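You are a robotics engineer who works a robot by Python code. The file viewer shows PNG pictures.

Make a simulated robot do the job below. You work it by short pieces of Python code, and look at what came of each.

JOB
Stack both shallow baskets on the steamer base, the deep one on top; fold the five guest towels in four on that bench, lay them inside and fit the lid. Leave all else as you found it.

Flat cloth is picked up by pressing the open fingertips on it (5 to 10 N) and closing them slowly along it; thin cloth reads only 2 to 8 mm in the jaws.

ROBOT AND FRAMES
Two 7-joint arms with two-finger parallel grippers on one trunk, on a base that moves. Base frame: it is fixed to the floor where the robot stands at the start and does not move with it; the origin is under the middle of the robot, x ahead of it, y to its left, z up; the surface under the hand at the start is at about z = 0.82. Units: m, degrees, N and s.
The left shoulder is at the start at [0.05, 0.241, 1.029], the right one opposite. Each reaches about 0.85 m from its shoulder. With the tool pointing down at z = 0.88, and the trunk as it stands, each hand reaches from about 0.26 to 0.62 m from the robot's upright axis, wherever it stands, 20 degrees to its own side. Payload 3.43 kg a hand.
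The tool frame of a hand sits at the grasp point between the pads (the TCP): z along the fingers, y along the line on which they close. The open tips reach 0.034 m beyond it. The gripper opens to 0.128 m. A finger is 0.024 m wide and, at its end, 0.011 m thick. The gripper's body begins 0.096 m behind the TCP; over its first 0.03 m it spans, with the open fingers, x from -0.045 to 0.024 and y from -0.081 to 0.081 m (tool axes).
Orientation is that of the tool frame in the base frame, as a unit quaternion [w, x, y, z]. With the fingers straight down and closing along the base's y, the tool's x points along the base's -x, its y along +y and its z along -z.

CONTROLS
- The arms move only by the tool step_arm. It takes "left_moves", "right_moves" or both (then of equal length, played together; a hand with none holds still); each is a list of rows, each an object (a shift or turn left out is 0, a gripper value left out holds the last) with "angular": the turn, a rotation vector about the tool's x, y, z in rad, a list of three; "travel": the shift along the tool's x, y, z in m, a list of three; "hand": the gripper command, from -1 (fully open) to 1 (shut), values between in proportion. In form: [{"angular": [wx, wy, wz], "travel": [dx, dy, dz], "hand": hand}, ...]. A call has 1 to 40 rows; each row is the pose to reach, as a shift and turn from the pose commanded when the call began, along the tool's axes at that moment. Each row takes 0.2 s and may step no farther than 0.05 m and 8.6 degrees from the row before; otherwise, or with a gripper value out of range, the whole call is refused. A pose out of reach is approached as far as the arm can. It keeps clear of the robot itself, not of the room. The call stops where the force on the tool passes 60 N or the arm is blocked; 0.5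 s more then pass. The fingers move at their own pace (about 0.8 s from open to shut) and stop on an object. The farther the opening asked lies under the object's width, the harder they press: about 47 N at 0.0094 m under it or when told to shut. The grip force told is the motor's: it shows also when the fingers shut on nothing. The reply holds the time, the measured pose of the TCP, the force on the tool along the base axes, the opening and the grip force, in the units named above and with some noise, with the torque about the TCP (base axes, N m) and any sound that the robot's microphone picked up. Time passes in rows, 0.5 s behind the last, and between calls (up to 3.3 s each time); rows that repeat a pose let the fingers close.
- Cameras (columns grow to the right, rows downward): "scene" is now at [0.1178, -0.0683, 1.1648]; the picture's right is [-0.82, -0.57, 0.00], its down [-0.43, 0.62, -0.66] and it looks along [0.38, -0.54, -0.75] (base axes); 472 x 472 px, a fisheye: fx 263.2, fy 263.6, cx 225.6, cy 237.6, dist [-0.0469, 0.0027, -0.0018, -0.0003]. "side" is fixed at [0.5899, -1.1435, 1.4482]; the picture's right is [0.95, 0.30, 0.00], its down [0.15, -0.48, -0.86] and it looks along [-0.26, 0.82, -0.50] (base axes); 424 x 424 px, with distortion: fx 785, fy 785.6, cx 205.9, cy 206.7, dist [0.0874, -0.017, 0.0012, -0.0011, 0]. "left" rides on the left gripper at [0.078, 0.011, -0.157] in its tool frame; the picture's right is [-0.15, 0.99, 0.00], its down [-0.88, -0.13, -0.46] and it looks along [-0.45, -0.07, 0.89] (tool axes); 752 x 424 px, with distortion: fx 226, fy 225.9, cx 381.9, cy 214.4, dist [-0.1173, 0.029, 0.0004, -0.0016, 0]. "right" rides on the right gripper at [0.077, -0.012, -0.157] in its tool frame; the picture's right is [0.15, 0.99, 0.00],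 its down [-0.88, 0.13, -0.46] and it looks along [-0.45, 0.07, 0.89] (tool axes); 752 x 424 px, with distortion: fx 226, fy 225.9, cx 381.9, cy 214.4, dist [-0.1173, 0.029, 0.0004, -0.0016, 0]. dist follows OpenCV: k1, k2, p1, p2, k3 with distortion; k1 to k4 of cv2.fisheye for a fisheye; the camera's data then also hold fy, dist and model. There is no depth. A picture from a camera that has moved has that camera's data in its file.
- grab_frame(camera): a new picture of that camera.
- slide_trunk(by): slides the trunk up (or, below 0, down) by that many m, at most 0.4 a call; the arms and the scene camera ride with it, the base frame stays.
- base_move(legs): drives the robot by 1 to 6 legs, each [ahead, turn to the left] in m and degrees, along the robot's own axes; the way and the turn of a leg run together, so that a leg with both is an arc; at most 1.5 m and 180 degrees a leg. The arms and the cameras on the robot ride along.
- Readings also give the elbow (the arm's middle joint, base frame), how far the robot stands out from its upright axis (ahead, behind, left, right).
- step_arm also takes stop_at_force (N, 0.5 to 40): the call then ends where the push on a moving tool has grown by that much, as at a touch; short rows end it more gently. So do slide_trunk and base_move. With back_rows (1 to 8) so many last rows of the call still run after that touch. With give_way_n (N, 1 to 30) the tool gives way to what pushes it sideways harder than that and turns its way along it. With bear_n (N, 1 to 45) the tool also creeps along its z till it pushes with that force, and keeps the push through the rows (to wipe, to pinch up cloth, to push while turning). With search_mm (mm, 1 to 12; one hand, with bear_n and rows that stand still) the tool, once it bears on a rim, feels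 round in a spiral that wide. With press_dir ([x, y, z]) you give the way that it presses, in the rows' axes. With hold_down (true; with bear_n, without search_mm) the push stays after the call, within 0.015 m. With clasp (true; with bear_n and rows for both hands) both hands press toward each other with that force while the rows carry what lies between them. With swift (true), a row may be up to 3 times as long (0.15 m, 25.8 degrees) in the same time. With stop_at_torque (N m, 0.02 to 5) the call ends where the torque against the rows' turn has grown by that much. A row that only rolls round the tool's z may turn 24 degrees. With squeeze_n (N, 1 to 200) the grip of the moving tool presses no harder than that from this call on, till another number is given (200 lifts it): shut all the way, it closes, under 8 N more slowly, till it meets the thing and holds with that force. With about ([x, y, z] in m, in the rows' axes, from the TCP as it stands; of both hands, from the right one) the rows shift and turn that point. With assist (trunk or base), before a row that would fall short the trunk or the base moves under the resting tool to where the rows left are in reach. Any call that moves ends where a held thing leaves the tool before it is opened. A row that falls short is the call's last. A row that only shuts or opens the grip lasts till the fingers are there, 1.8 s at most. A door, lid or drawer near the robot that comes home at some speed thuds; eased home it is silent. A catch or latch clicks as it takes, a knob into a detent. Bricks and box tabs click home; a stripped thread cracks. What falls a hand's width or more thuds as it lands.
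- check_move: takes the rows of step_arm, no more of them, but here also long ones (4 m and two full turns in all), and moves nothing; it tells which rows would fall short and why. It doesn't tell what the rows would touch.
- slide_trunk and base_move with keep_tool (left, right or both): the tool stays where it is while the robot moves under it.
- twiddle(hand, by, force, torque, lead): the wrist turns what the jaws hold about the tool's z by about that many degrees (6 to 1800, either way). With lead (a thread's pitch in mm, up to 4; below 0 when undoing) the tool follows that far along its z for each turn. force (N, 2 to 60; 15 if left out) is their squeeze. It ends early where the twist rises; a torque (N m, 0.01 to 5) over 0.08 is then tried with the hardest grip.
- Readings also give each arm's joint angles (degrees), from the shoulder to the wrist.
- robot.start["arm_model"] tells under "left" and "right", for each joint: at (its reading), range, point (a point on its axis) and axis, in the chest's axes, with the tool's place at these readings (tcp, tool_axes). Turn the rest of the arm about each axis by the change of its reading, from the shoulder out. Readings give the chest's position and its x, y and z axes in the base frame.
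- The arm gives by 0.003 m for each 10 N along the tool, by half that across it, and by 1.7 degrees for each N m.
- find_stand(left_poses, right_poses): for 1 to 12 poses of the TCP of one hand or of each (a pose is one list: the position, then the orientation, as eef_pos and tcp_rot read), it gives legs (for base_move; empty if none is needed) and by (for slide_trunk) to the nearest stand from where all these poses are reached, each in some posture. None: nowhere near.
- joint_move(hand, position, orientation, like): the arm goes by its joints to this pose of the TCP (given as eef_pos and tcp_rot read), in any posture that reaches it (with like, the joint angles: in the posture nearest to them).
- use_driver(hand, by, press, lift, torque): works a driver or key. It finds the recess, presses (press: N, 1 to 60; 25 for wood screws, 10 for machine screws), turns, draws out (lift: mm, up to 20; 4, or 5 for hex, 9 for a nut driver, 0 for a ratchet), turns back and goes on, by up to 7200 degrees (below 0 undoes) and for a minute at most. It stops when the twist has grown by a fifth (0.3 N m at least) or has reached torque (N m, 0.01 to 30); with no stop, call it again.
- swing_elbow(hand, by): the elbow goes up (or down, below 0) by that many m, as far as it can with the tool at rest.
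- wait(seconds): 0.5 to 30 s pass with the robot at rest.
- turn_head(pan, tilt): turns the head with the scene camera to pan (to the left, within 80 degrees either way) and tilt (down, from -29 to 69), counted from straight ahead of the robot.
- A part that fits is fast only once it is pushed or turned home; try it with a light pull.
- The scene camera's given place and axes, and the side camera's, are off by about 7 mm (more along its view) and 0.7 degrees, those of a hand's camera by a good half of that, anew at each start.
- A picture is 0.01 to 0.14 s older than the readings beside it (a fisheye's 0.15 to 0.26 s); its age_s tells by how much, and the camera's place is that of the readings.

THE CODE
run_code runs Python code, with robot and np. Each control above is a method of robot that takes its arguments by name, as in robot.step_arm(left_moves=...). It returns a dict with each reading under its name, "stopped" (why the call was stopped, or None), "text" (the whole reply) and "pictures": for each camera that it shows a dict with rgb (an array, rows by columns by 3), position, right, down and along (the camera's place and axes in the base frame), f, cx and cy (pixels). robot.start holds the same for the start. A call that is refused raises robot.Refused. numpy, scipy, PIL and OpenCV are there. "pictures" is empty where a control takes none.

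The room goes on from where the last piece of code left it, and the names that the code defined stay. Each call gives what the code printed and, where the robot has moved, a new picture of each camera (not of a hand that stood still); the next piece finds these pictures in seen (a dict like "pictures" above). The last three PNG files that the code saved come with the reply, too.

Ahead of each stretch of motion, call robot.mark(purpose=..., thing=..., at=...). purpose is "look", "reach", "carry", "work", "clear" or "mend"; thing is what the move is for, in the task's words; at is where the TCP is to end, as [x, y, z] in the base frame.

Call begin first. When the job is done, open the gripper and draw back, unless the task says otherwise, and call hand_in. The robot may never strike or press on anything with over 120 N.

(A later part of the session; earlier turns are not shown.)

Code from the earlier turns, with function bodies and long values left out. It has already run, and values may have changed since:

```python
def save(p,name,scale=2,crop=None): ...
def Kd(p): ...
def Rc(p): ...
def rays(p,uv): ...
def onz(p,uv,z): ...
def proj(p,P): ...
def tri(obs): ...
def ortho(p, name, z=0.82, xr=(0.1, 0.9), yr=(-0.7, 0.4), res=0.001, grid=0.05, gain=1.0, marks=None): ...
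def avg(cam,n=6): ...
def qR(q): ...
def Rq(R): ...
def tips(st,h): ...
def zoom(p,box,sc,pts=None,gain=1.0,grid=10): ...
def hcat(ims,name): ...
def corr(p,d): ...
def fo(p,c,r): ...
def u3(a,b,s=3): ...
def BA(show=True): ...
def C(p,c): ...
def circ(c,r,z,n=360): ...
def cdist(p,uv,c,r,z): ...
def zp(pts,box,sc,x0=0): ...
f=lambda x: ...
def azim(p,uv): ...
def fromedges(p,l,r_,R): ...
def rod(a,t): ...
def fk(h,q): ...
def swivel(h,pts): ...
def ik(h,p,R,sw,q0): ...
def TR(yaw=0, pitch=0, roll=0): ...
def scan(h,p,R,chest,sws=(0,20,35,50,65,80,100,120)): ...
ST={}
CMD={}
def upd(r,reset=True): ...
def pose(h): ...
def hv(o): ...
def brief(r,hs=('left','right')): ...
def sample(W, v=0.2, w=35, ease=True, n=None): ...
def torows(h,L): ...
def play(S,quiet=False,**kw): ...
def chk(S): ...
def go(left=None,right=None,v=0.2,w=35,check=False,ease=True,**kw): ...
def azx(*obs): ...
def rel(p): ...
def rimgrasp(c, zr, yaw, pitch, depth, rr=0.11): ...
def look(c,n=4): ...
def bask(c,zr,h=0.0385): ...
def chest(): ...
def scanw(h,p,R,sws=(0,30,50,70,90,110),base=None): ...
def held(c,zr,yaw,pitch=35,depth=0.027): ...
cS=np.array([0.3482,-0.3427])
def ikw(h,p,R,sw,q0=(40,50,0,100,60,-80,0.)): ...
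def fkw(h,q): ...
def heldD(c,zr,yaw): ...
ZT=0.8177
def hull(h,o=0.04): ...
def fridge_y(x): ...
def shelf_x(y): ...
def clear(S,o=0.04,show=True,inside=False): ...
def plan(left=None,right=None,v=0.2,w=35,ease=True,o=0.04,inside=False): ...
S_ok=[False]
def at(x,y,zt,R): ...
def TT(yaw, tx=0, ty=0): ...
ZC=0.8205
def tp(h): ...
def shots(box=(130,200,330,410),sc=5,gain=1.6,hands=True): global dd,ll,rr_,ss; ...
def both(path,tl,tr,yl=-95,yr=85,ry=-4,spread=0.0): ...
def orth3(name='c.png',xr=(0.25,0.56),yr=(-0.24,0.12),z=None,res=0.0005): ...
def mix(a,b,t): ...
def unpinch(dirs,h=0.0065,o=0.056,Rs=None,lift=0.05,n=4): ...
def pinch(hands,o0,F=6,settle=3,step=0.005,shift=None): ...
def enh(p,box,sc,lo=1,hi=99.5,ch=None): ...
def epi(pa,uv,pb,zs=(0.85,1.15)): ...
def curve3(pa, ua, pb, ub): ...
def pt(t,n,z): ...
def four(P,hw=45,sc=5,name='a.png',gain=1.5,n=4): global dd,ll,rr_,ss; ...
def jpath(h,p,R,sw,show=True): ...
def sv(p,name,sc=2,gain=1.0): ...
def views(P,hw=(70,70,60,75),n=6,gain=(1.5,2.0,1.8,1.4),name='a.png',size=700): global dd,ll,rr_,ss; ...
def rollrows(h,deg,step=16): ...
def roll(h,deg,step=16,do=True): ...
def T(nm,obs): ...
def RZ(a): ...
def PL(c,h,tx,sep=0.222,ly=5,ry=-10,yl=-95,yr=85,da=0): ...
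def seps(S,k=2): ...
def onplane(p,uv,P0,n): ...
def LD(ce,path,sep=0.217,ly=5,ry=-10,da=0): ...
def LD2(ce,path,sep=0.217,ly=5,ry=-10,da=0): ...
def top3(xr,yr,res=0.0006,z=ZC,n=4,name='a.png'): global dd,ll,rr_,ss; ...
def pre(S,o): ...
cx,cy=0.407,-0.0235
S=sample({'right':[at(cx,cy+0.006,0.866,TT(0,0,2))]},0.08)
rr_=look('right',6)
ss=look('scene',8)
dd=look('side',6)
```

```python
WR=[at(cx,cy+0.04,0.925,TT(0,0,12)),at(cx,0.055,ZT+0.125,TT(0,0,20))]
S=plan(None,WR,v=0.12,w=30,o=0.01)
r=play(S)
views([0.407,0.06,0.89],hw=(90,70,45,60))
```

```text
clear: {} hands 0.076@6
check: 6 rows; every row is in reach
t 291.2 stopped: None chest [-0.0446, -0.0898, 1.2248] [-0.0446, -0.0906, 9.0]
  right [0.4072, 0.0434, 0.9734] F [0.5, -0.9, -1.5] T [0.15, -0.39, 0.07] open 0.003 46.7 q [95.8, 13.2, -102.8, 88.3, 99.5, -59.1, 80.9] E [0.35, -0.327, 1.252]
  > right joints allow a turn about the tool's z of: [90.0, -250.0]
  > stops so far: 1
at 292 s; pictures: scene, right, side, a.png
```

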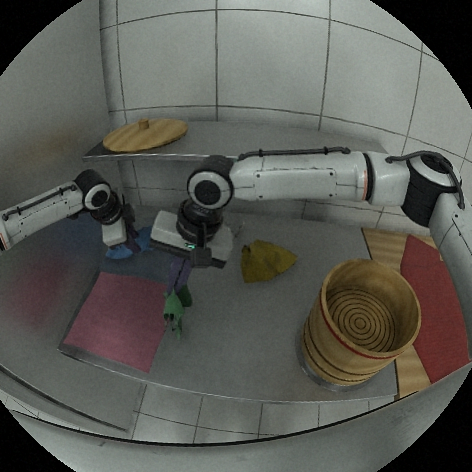

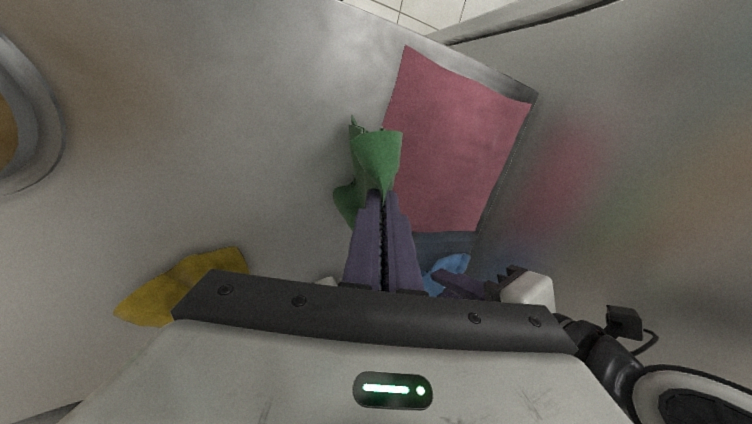

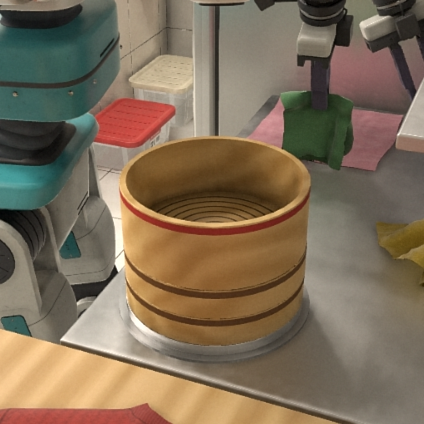

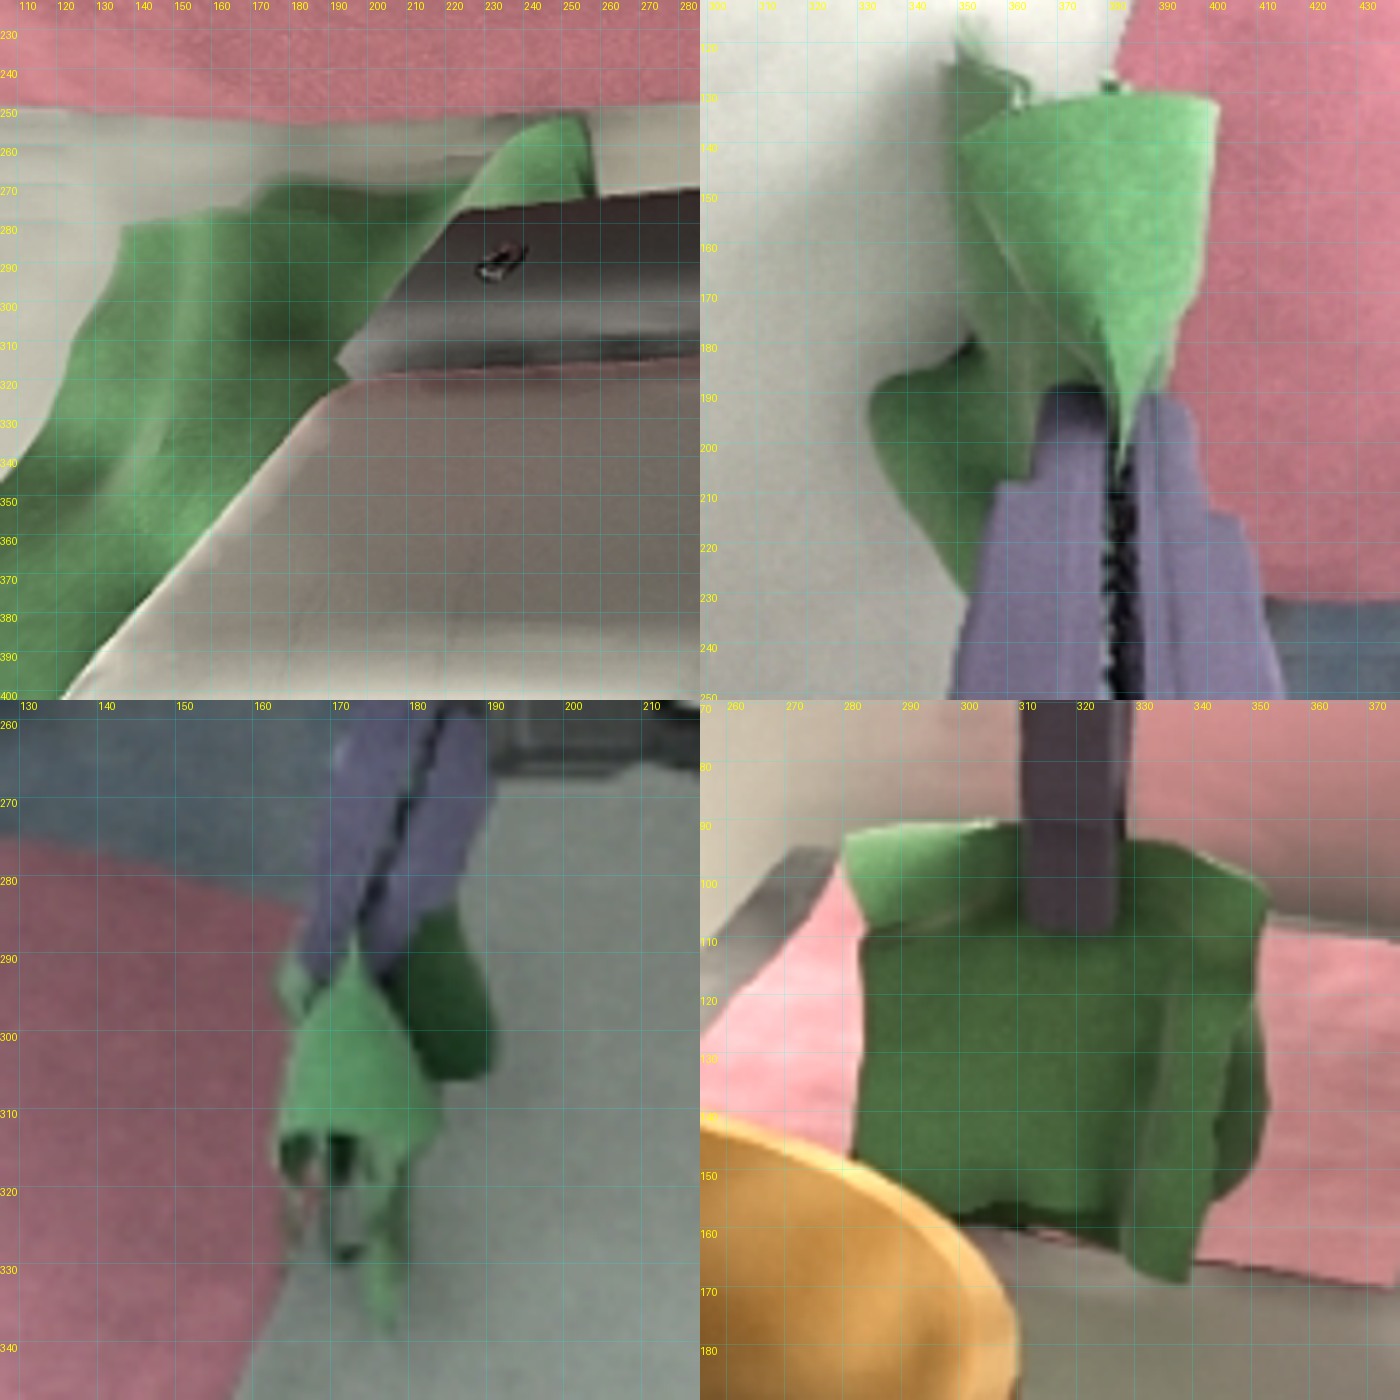

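```python
WR=[at(cx,0.028,ZT+0.102,TT(0,0,24)),at(cx,-0.022,ZT+0.060,TT(0,0,28)),at(cx,-0.066,ZT+0.019,TT(0,0,28))]
S=plan(None,WR,v=0.15,w=30,o=0.036)
if S_ok[0]:
    r=play(S); top3((0.30,0.51),(-0.13,0.12),res=0.0004)
```

```text
clear: {'r.stack': '0.007@7', 'r.tips': '0.005@7'} hands 0.085@1
check: 7 rows; every row is in reach
t 294.8 stopped: None chest [-0.0447, -0.0898, 1.2246] [-0.0446, -0.0906, 9.0]
  right [0.4066, -0.0832, 0.8652] F [1.2, -0.5, -0.5] T [0.12, 0.13, 0.12] open 0.003 47.5 q [84.4, 37.3, -110.6, 101.3, 91.4, -41.4, 68.4] E [0.32, -0.454, 1.192]
  > right joints allow a turn about the tool's z of: [100.0, -240.0]
  > stops so far: 1
at 295 s; pictures: scene, right, side, a.png
```

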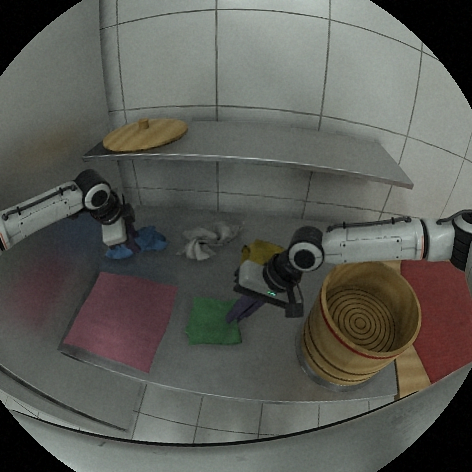

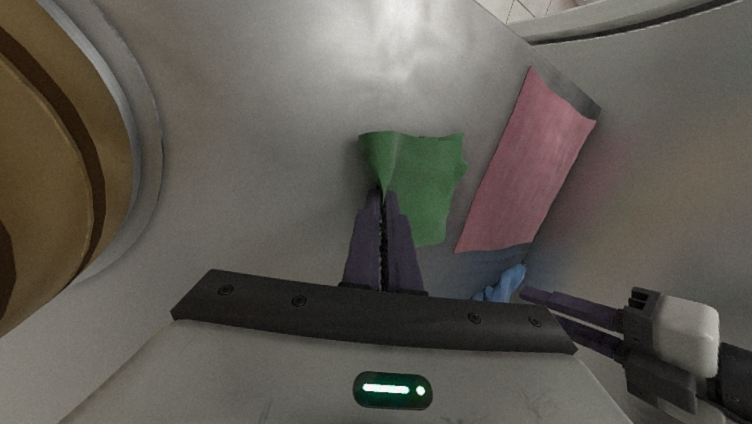

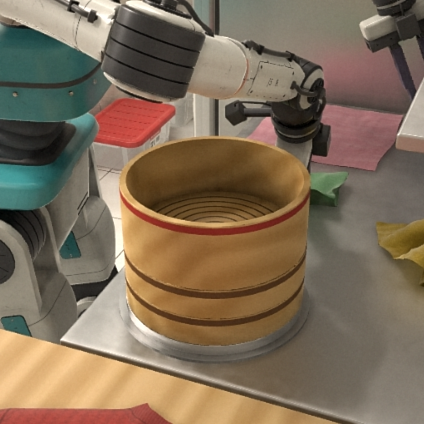

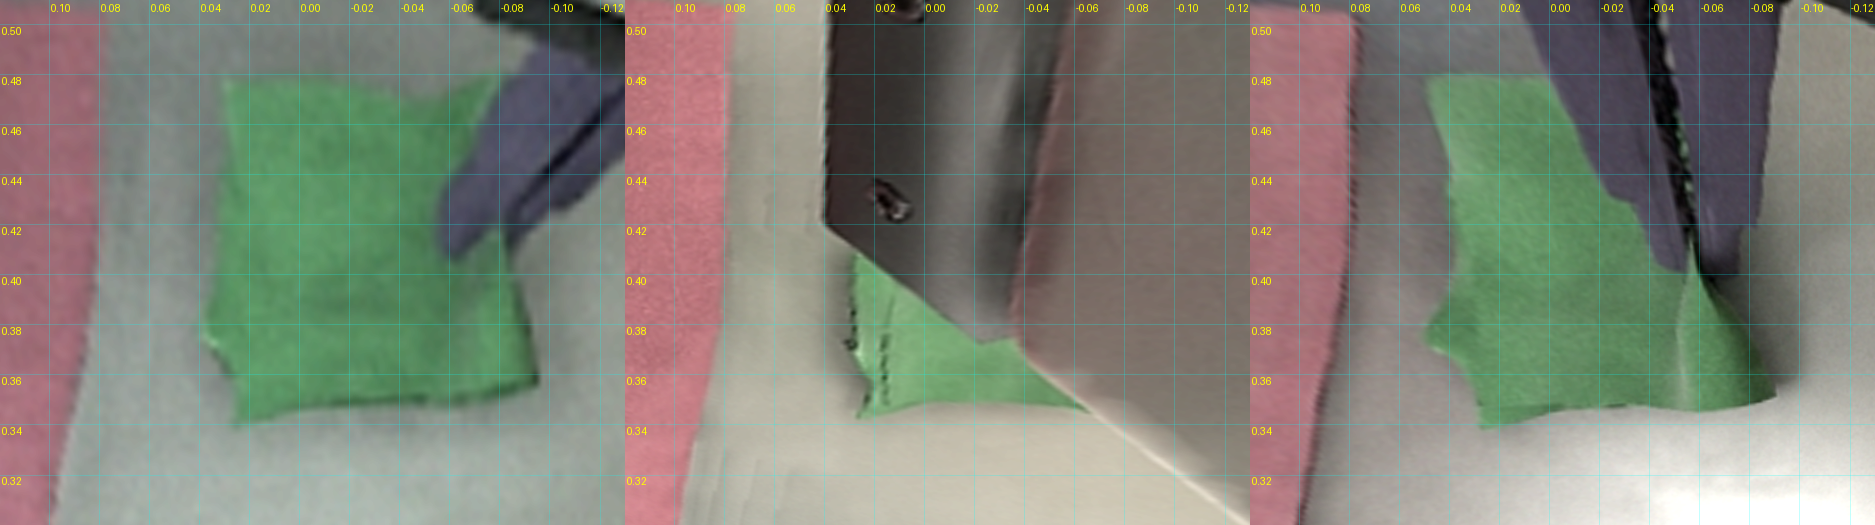

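```python
def ok(res,m=0.012):
    bad={k:v for k,v in res.items() if (k[1] in('stack','shelf','fridge','bench') and v[0]<m) or (k[1]=='elbowworst' and v[0]<-0.002)}
    if bad: print('TOO NEAR',bad)
    return not bad
def plan(left=None,right=None,v=0.2,w=35,ease=True,o=0.04,inside=False,pre_o=None,m=0.012):
    S=sample({h:L for h,L in(('left',left),('right',right)) if L},v,w,ease)
    if pre_o is not None: S=pre(S,pre_o)
    res=clear(S,o,inside=inside); c=chk(S); S_ok[0]='every row' in c['text'] and 'fall short' not in c['text'] and ok(res,m); return S
WR=[at(cx,-0.072,ZT+0.024,TT(0,0,14))+(0.054,),at(cx,-0.074,ZT+0.03,TT(0,0,0))]
S=plan(None,WR,v=0.06,w=30,o=0.036,pre_o=0.04,m=0.005)
robot.mark(purpose='clear',thing='green guest towel (folded)',at=WR[-1][0].round(3).tolist())
if S_ok[0]:
    r=play(S); top3((0.30,0.51),(-0.13,0.12),res=0.0004)
    hcat([zoom(ss,(175,285,265,360),8,None,2.6),zoom(dd,(295,150,365,230),7.5,None,1.7)],'b.png')
```

```text
clear: {'r.stack': '0.007@1', 'r.tips': '0.004@2'} hands 0.138@7
check: 7 rows; every row is in reach
t 297.1 stopped: None chest [-0.0447, -0.0897, 1.2246] [-0.0446, -0.0906, 9.0]
  right [0.4068, -0.0743, 0.8807] F [-0.1, -1.1, -2.3] T [0.26, -0.26, -0.18] open 0.0541 0.0 q [92.9, 16.4, -113.6, 91.2, 92.7, -67.5, 82.1] E [0.35, -0.345, 1.232]
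  > right joints allow a turn about the tool's z of: [90.0, -250.0]
  > stops so far: 1
at 297 s; pictures: scene, right, side, a.png, b.png
```

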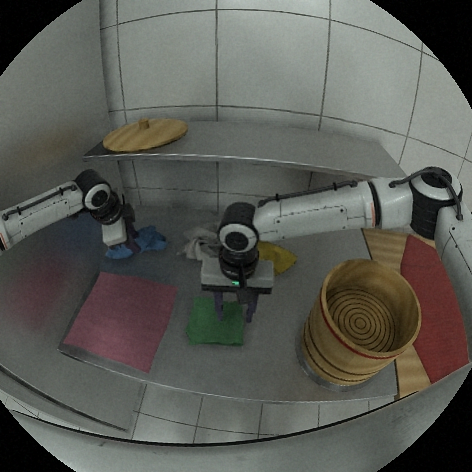

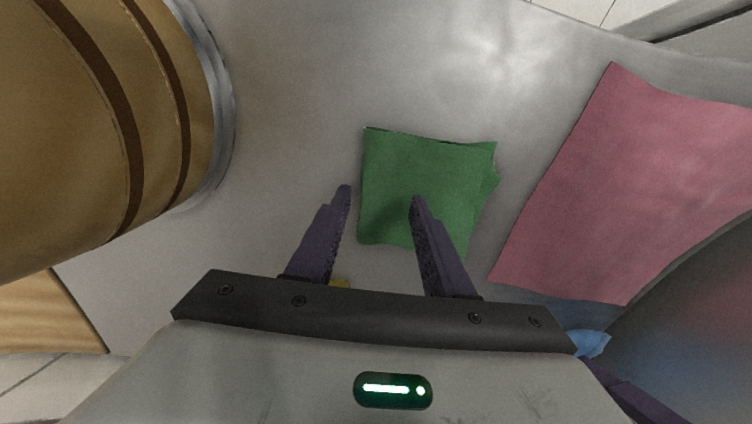

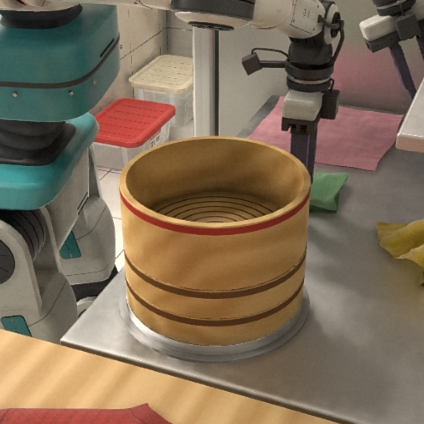

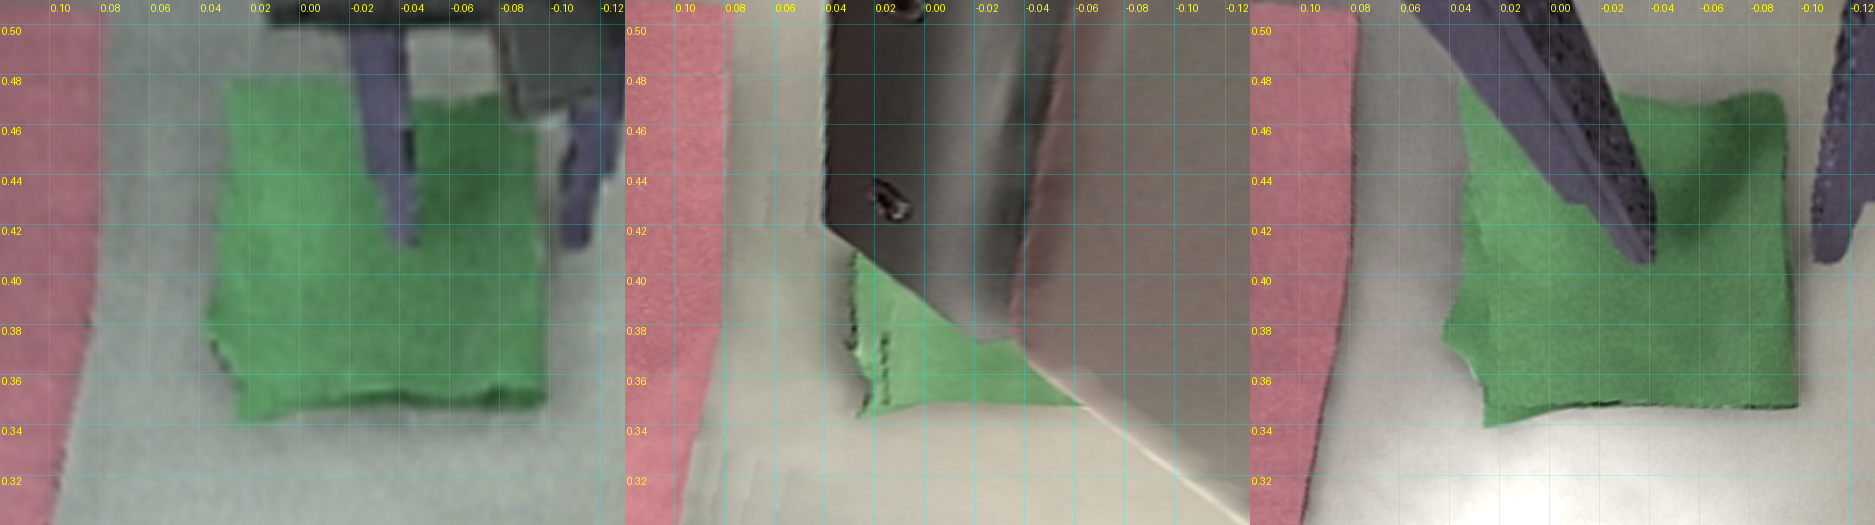

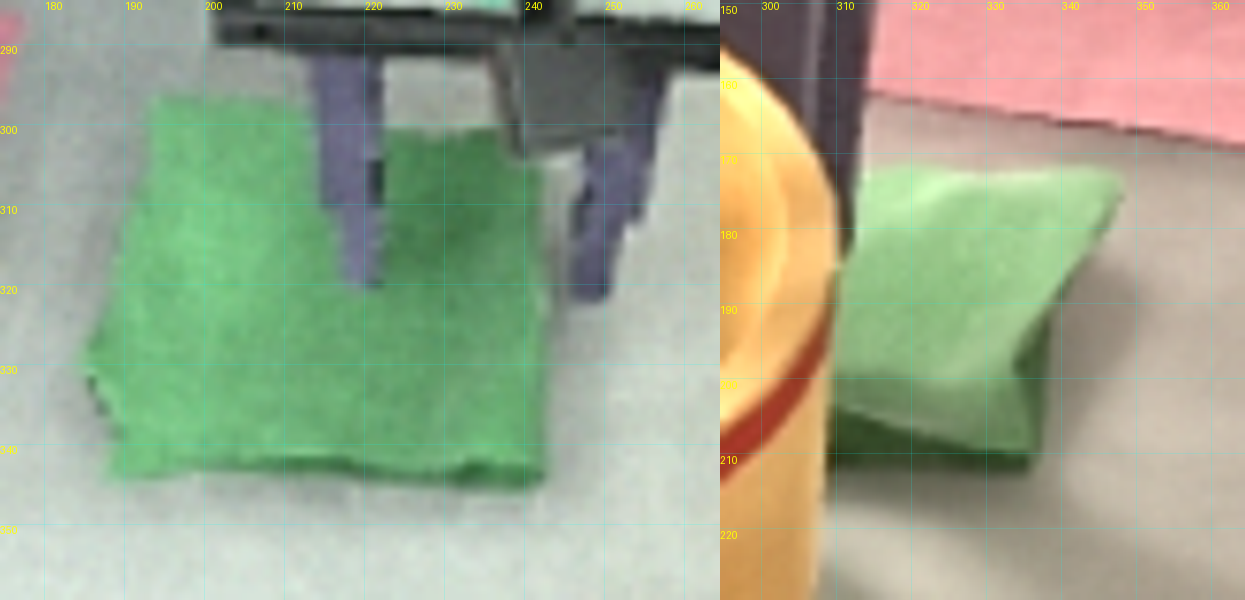

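```python
def pinch2(hands,o0,F=5,steps=None,shift=None):
    steps=steps or list(np.arange(o0-0.009,0.012,-0.009)); S={}
    for h in hands:
        p,R=CMD[h]; sh=np.zeros(3) if not shift or h not in shift else np.array(shift[h])
        L=[(p,R,None)]*2+[(p+sh*(o0-o)/o0+R[:,0]*0.0004*(i+1),R,o) for i,o in enumerate(steps)]
        L.append((L[-1][0]+sh*steps[-1]/o0,R,0.0)); S[h]=L
    t0=ST['time_s']; r=play(S,bear_n=F); print('pinch took',round(r['time_s']-t0,1)); return r
robot.mark(purpose='reach',thing='green guest towel (folded)',at=[cx-0.002,-0.075,0.856])
S=sample({'right':[at(cx-0.002,-0.075,0.8245,TR(0,0))]},0.06); r=play(S,quiet=True)
r=pinch2(['right'],0.054,F=5); print(tp('right'))
ll=look('left',3); rr_=look('right',6); ss=look('scene',6); dd=look('side',4)
zoom(rr_,(320,100,510,275),6,None,2.2).save('a.png')
hcat([zoom(ss,(185,285,265,360),8,None,2.6),zoom(dd,(295,150,365,230),7.5,None,1.7)],'b.png')
```

```text
t 300.9 stopped: None chest [-0.0449, -0.0897, 1.2241] [-0.0445, -0.0906, 9.0]
  right [0.4039, -0.0746, 0.8569] F [0.8, -0.7, 4.2] T [0.26, -0.2, -0.07] open 0.0035 36.1 q [90.9, 15.6, -115.5, 90.3, 90.9, -64.9, 82.7] E [0.351, -0.341, 1.22]
  > right joints allow a turn about the tool's z of: [90.0, -250.0]
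  > stops so far: 1
pinch took 3.0
[ 0.40390007 -0.074668    0.82290007]
at 301 s; pictures: scene, right, side, a.png, b.png
```

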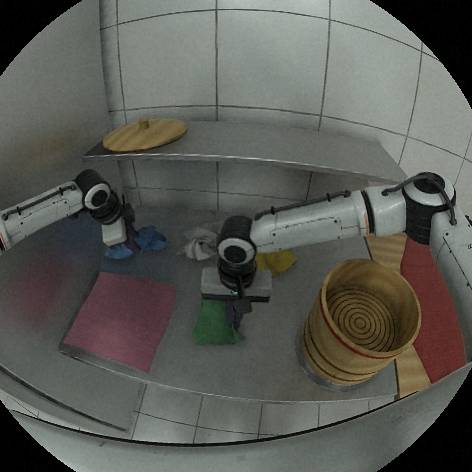

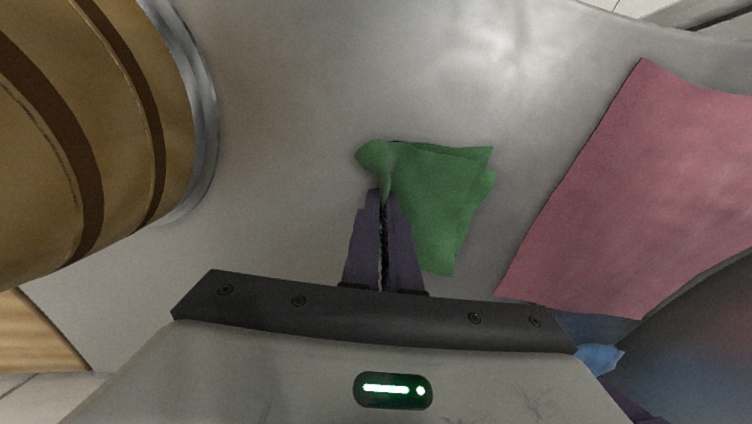

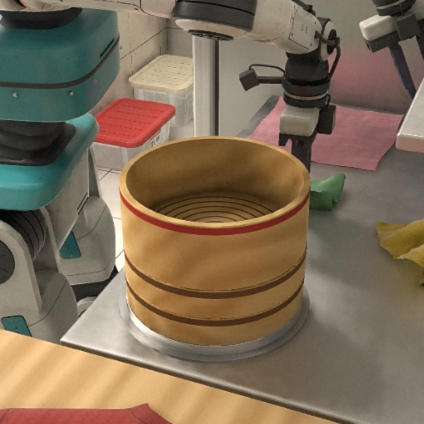

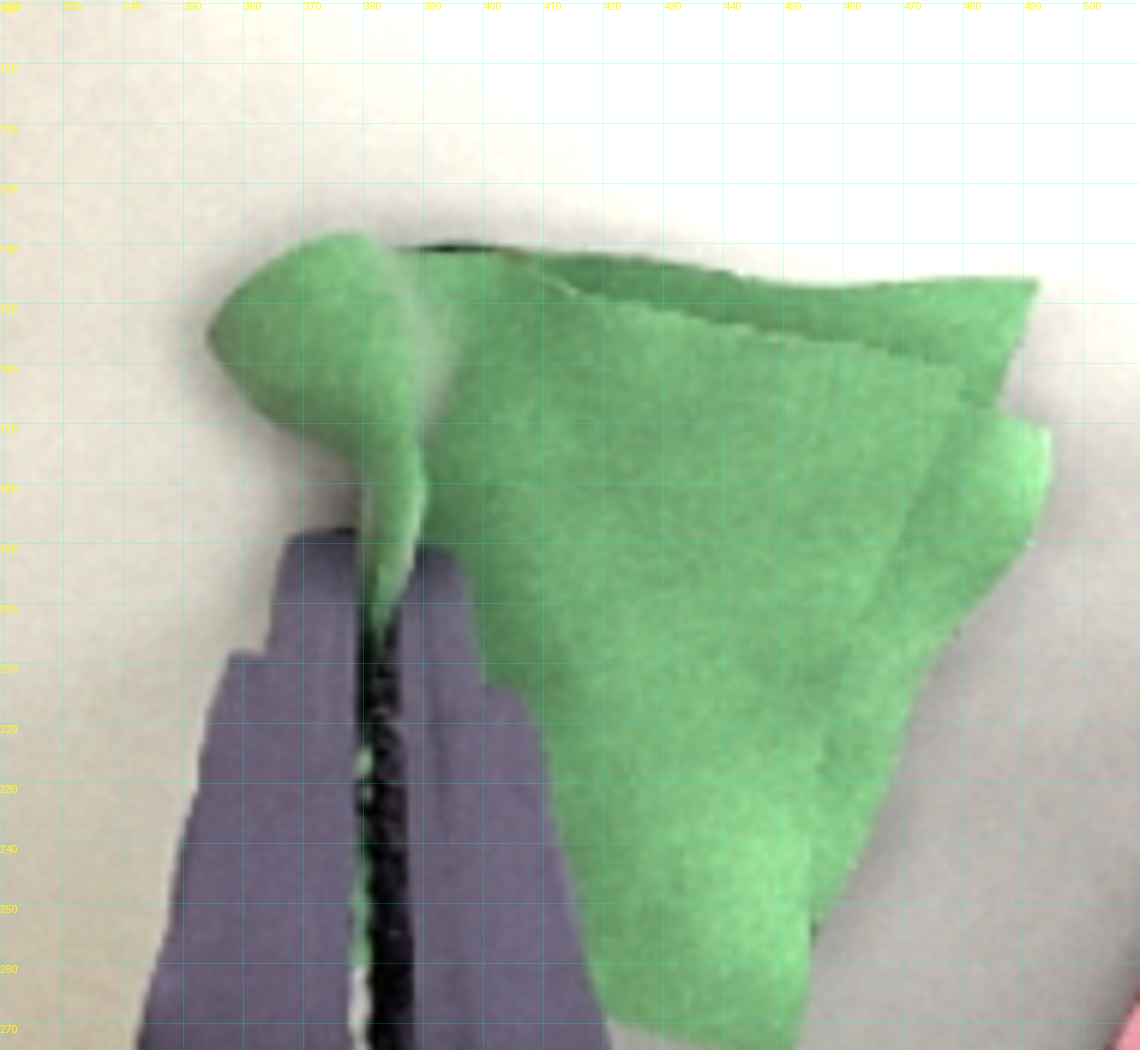

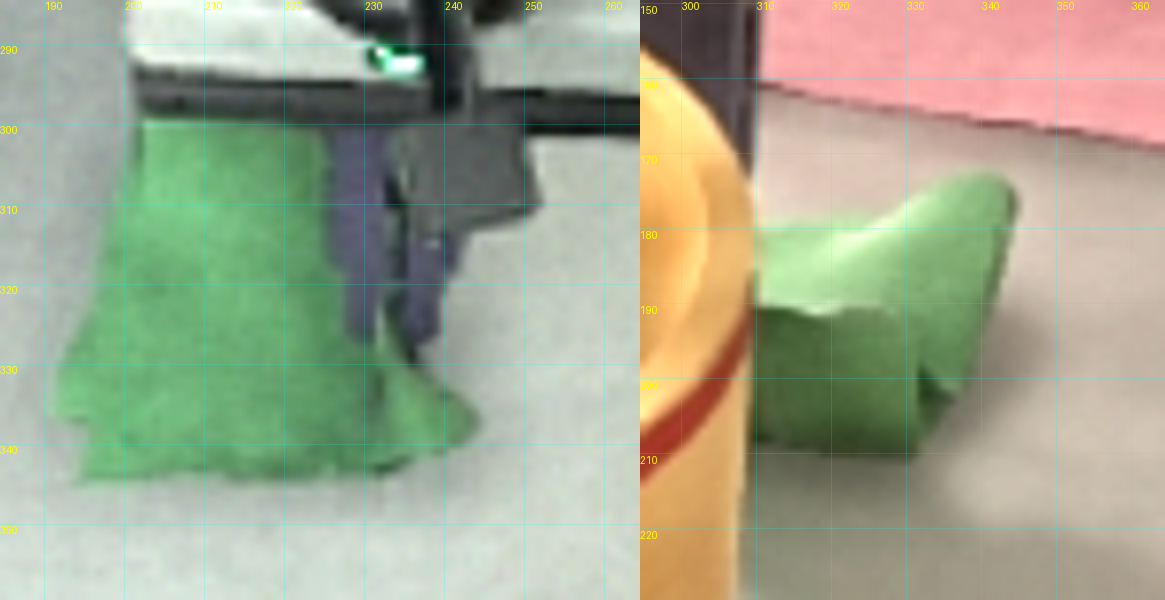

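```python
WR=[at(0.404,-0.06,0.90,TR(0,0)),at(0.40,-0.08,1.03,TR(0,0)),at(0.385,-0.16,1.12,TR(0,5)),at(cS[0],cS[1]+0.058,1.125,TT(0,0,5))]
S=plan(None,WR,v=0.18,w=30,o=0.01)
robot.mark(purpose='carry',thing='green guest towel (folded) to the deep basket',at=[cS[0],cS[1]-0.045,0.97])
if S_ok[0]:
    r=play(S); views([cS[0],cS[1]+0.058,1.07],hw=(60,110,70,80))
```

```text
clear: {'r.tips': '0.025@1'} hands 0.124@3
check: 14 rows; every row is in reach
t 304.2 stopped: None chest [-0.0445, -0.0896, 1.2248] [-0.0446, -0.0906, 9.0]
  right [0.3499, -0.2878, 1.1576] F [0.2, 0.4, -1.5] T [-0.05, -0.04, -0.02] open 0.0035 35.5 q [124.2, 62.2, -96.8, 116.9, 117.5, -99.5, 65.6] E [0.214, -0.563, 1.314]
  > right joints allow a turn about the tool's z of: [110.0, -240.0]
  > stops so far: 1
at 305 s; pictures: scene, right, side, a.png
```

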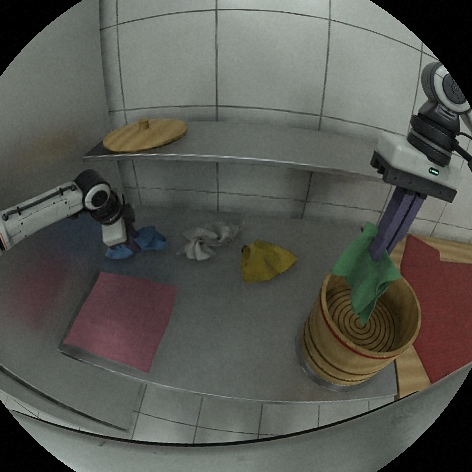

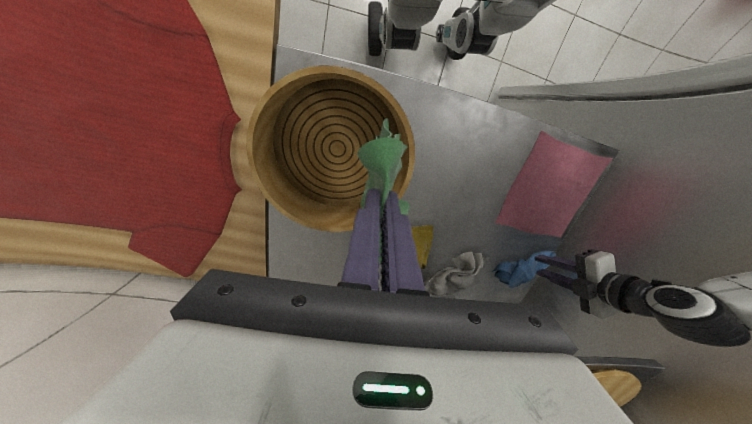

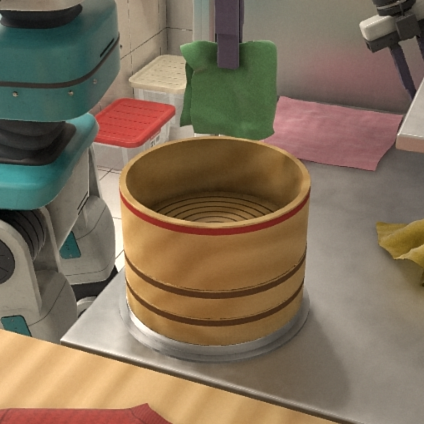

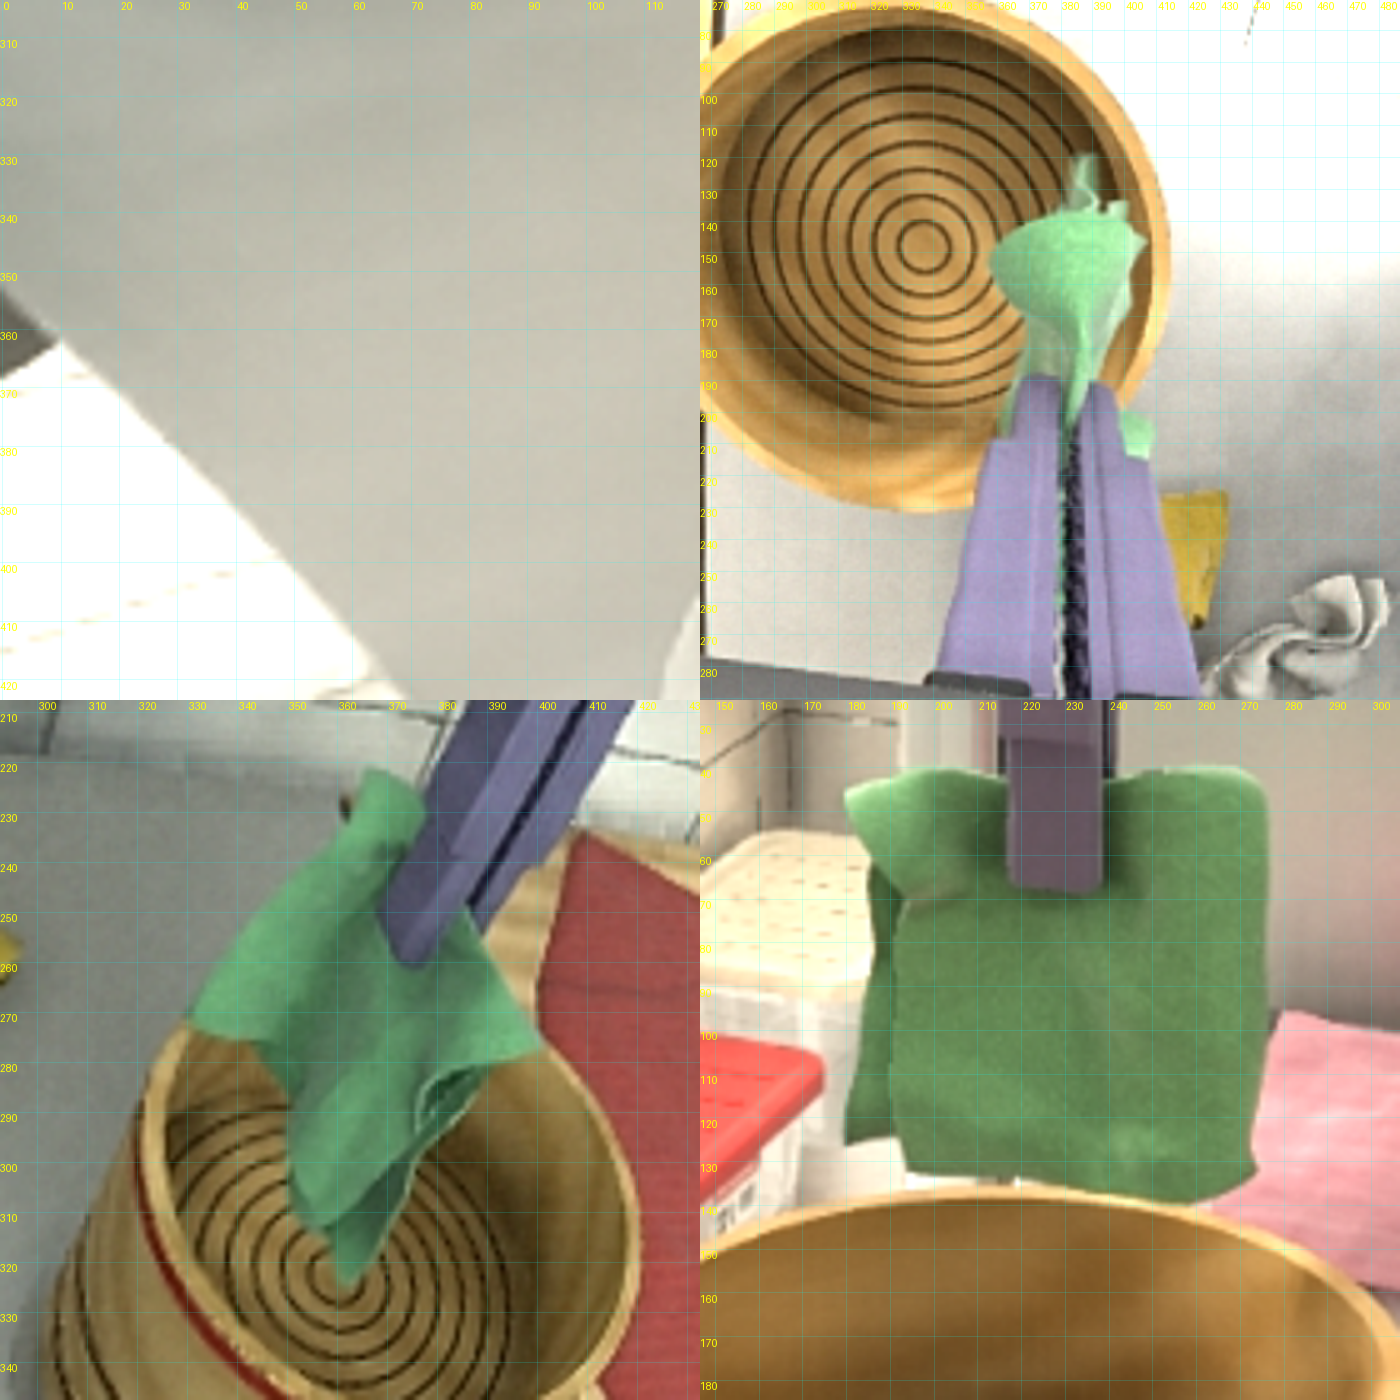

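```python
x0,y0=cS
WR=[at(x0,y0+0.042,1.09,TT(0,0,6)),at(x0,y0+0.052,1.028,TT(0,0,10)),at(x0,y0+0.034,1.005,TT(0,0,13)),at(x0,y0-0.005,0.968,TT(0,0,15)),at(x0,y0-0.040,0.938,TT(0,0,15))]
S=plan(None,WR,v=0.11,w=30,o=0.036,inside=True,m=0.005)
if S_ok[0]:
    r=play(S)
    WR=[at(x0,y0-0.049,0.945,TT(0,0,6)),at(x0,y0-0.045,1.0,TT(0,0,3)),at(x0,y0-0.01,1.05,TT(10,3,3))]
    S=plan(None,WR,v=[0.04,0.12,0.15],w=30,o=0.04,inside=True,pre_o=0.04,m=0.005)
    if S_ok[0]:
        robot.mark(purpose='clear',thing='green guest towel',at=WR[-1][0].round(3).tolist())
        r=play(S)
def inb(z=0.928,name='a.png'):
    global rr_,ss
    rr_=look('right',5); ss=look('scene',8)
    hcat([ortho(p,None,z=z,xr=(cS[0]-0.125,cS[0]+0.125),yr=(cS[1]-0.125,cS[1]+0.125),res=0.00035,grid=0.02,gain=g) for p,g in((ss,2.0),(rr_,1.6))],name)
inb()
```

```text
clear: {'r.stack': '0.010@12'} hands 0.389@1
check: 12 rows; every row is in reach
t 307.8 stopped: None chest [-0.0447, -0.0897, 1.2248] [-0.0446, -0.0906, 9.0]
  right [0.3486, -0.3924, 0.9702] F [1.7, 0.1, 0.0] T [0.08, 0.0, 0.18] open 0.0035 35.3 q [100.7, 90.3, -105.9, 120.3, 99.6, -76.8, 36.6] E [0.105, -0.625, 1.223]
  > right joints allow a turn about the tool's z of: [130.0, -210.0]
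  > stops so far: 1
clear: {'r.stack': '0.008@1'} hands 0.437@8
check: 8 rows; every row is in reach
t 310.5 stopped: None chest [-0.0445, -0.0897, 1.2252] [-0.0446, -0.0906, 9.0]
  right [0.3474, -0.355, 1.083] F [-0.2, -0.4, -1.7] T [0.1, -0.37, -0.06] open 0.0396 0.0 q [115.7, 77.5, -98.4, 125.7, 103.7, -96.7, 47.4] E [0.163, -0.604, 1.26]
  > right joints allow a turn about the tool's z of: [120.0, -220.0]
  > stops so far: 1
at 310 s; pictures: scene, right, side, a.png
```

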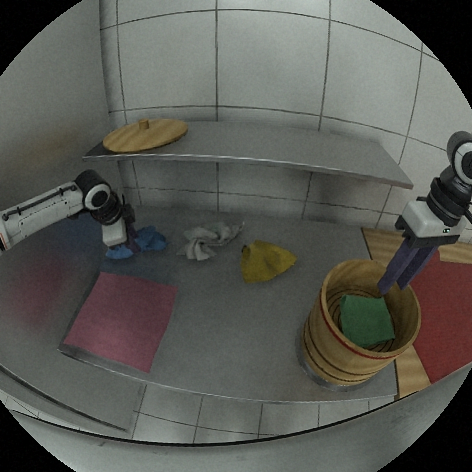

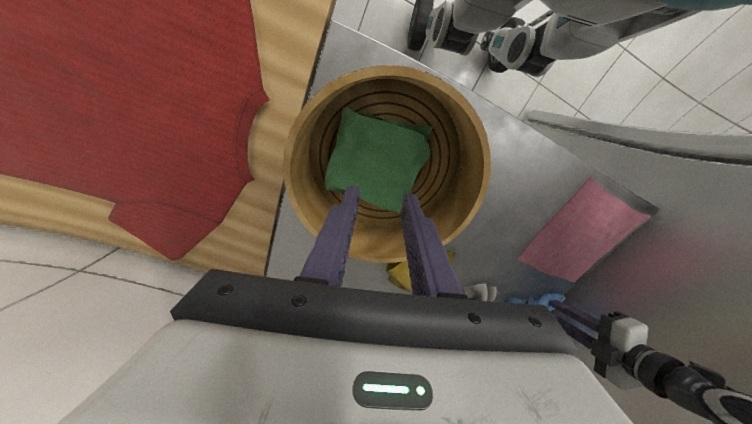

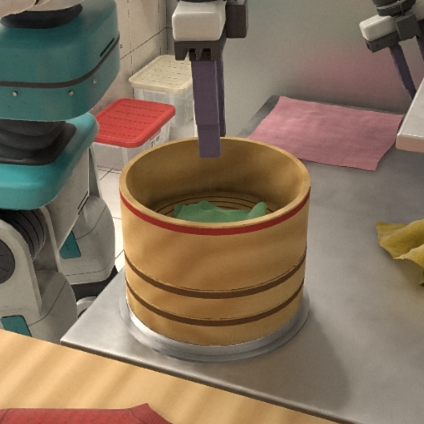

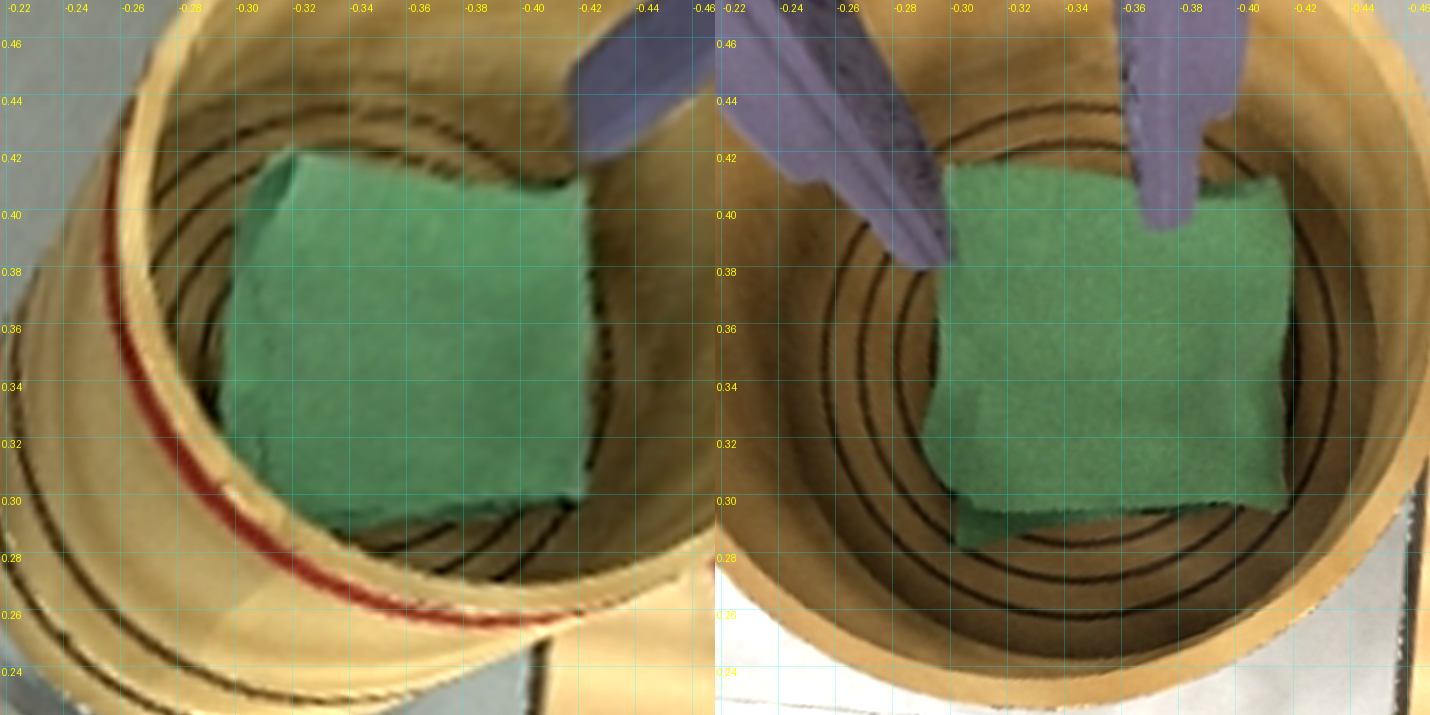

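```python
ll=look('left',4); ss=look('scene',8); dd=look('side',3)
hcat([ortho(p,None,z=0.819,xr=(0.22,0.56),yr=(0.04,0.39),res=0.0005,grid=0.02,gain=g) for p,g in((ss,2.0),(ll,1.5))],'a.png')
```

```text
at 310 s; pictures: a.png
```

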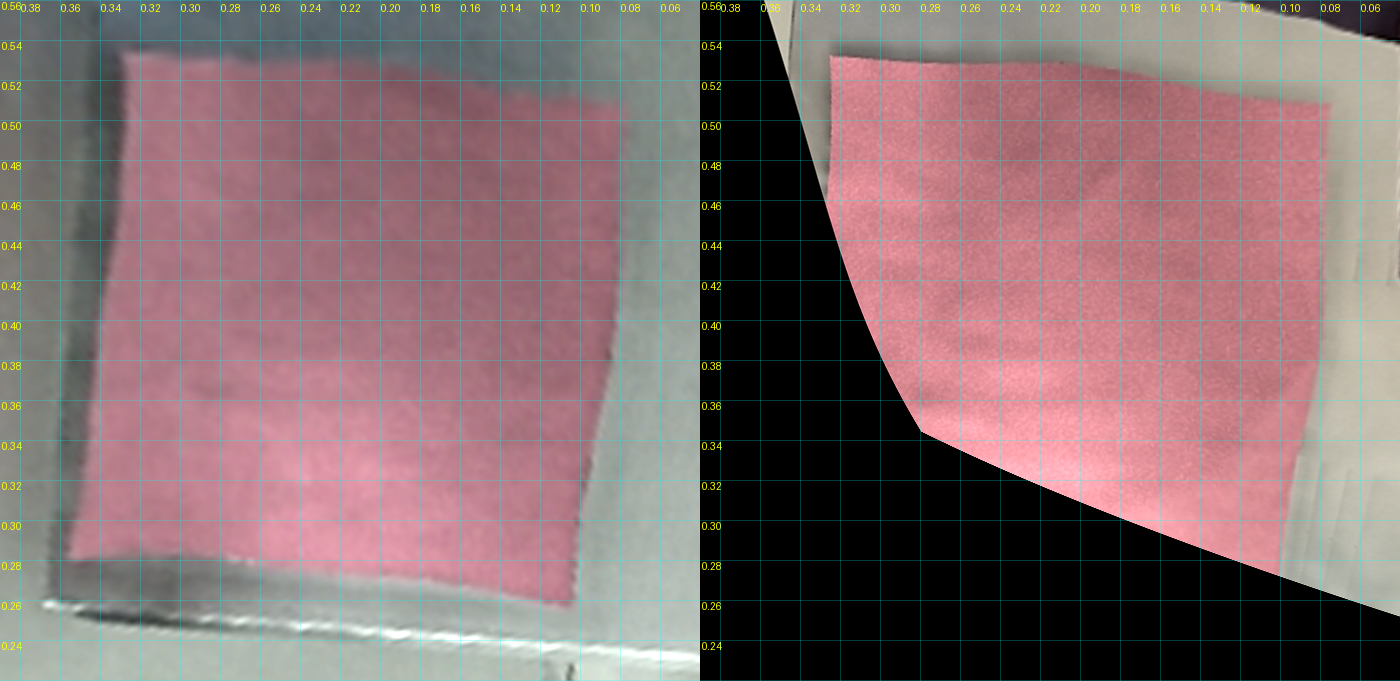

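```python
WR=[at(0.36,-0.20,1.06,TT(30,3,5))+(0.062,),at(0.385,-0.02,0.96,TT(65,0,10)),at(0.391,0.135,0.865,TT(84,0,15)),at(0.391,0.147,0.828,TT(84,0,15))]
S=plan(None,WR,v=[0.22,0.24,0.2,0.08],w=35,o=0.062)
S2=sample({'right':WR+[at(0.386,-0.10,0.823,TT(84,0,2))]}); clear(S2,0.062); chk(S2)
robot.mark(purpose='reach',thing='pink guest towel',at=WR[-1][0].round(3).tolist())
if S_ok[0]: r=play(S)
```

```text
clear: {'r.stack': '0.052@1', 'r.tips': '0.006@17'} hands 0.012@15
check: 17 rows; every row is in reach
clear: {'r.stack': '0.019@33', 'r.tips': '0.004@28'} hands 0.012@22
check: 33 rows; every row is in reach
  ! right off by 0.0029 0.4
t 314.2 stopped: None chest [-0.0447, -0.0899, 1.2252] [-0.0446, -0.0906, 9.0]
  right [0.3903, 0.1371, 0.8582] F [0.0, -0.8, -0.5] T [0.19, -0.22, 0.0] open 0.0623 0.1 q [79.6, -9.9, -103.6, 60.1, 90.1, -60.2, -5.1] E [0.323, -0.205, 1.166]
  > right joints allow a turn about the tool's z of: [170.0, -160.0]
  > stops so far: 1
at 314 s; pictures: scene, right, side
```

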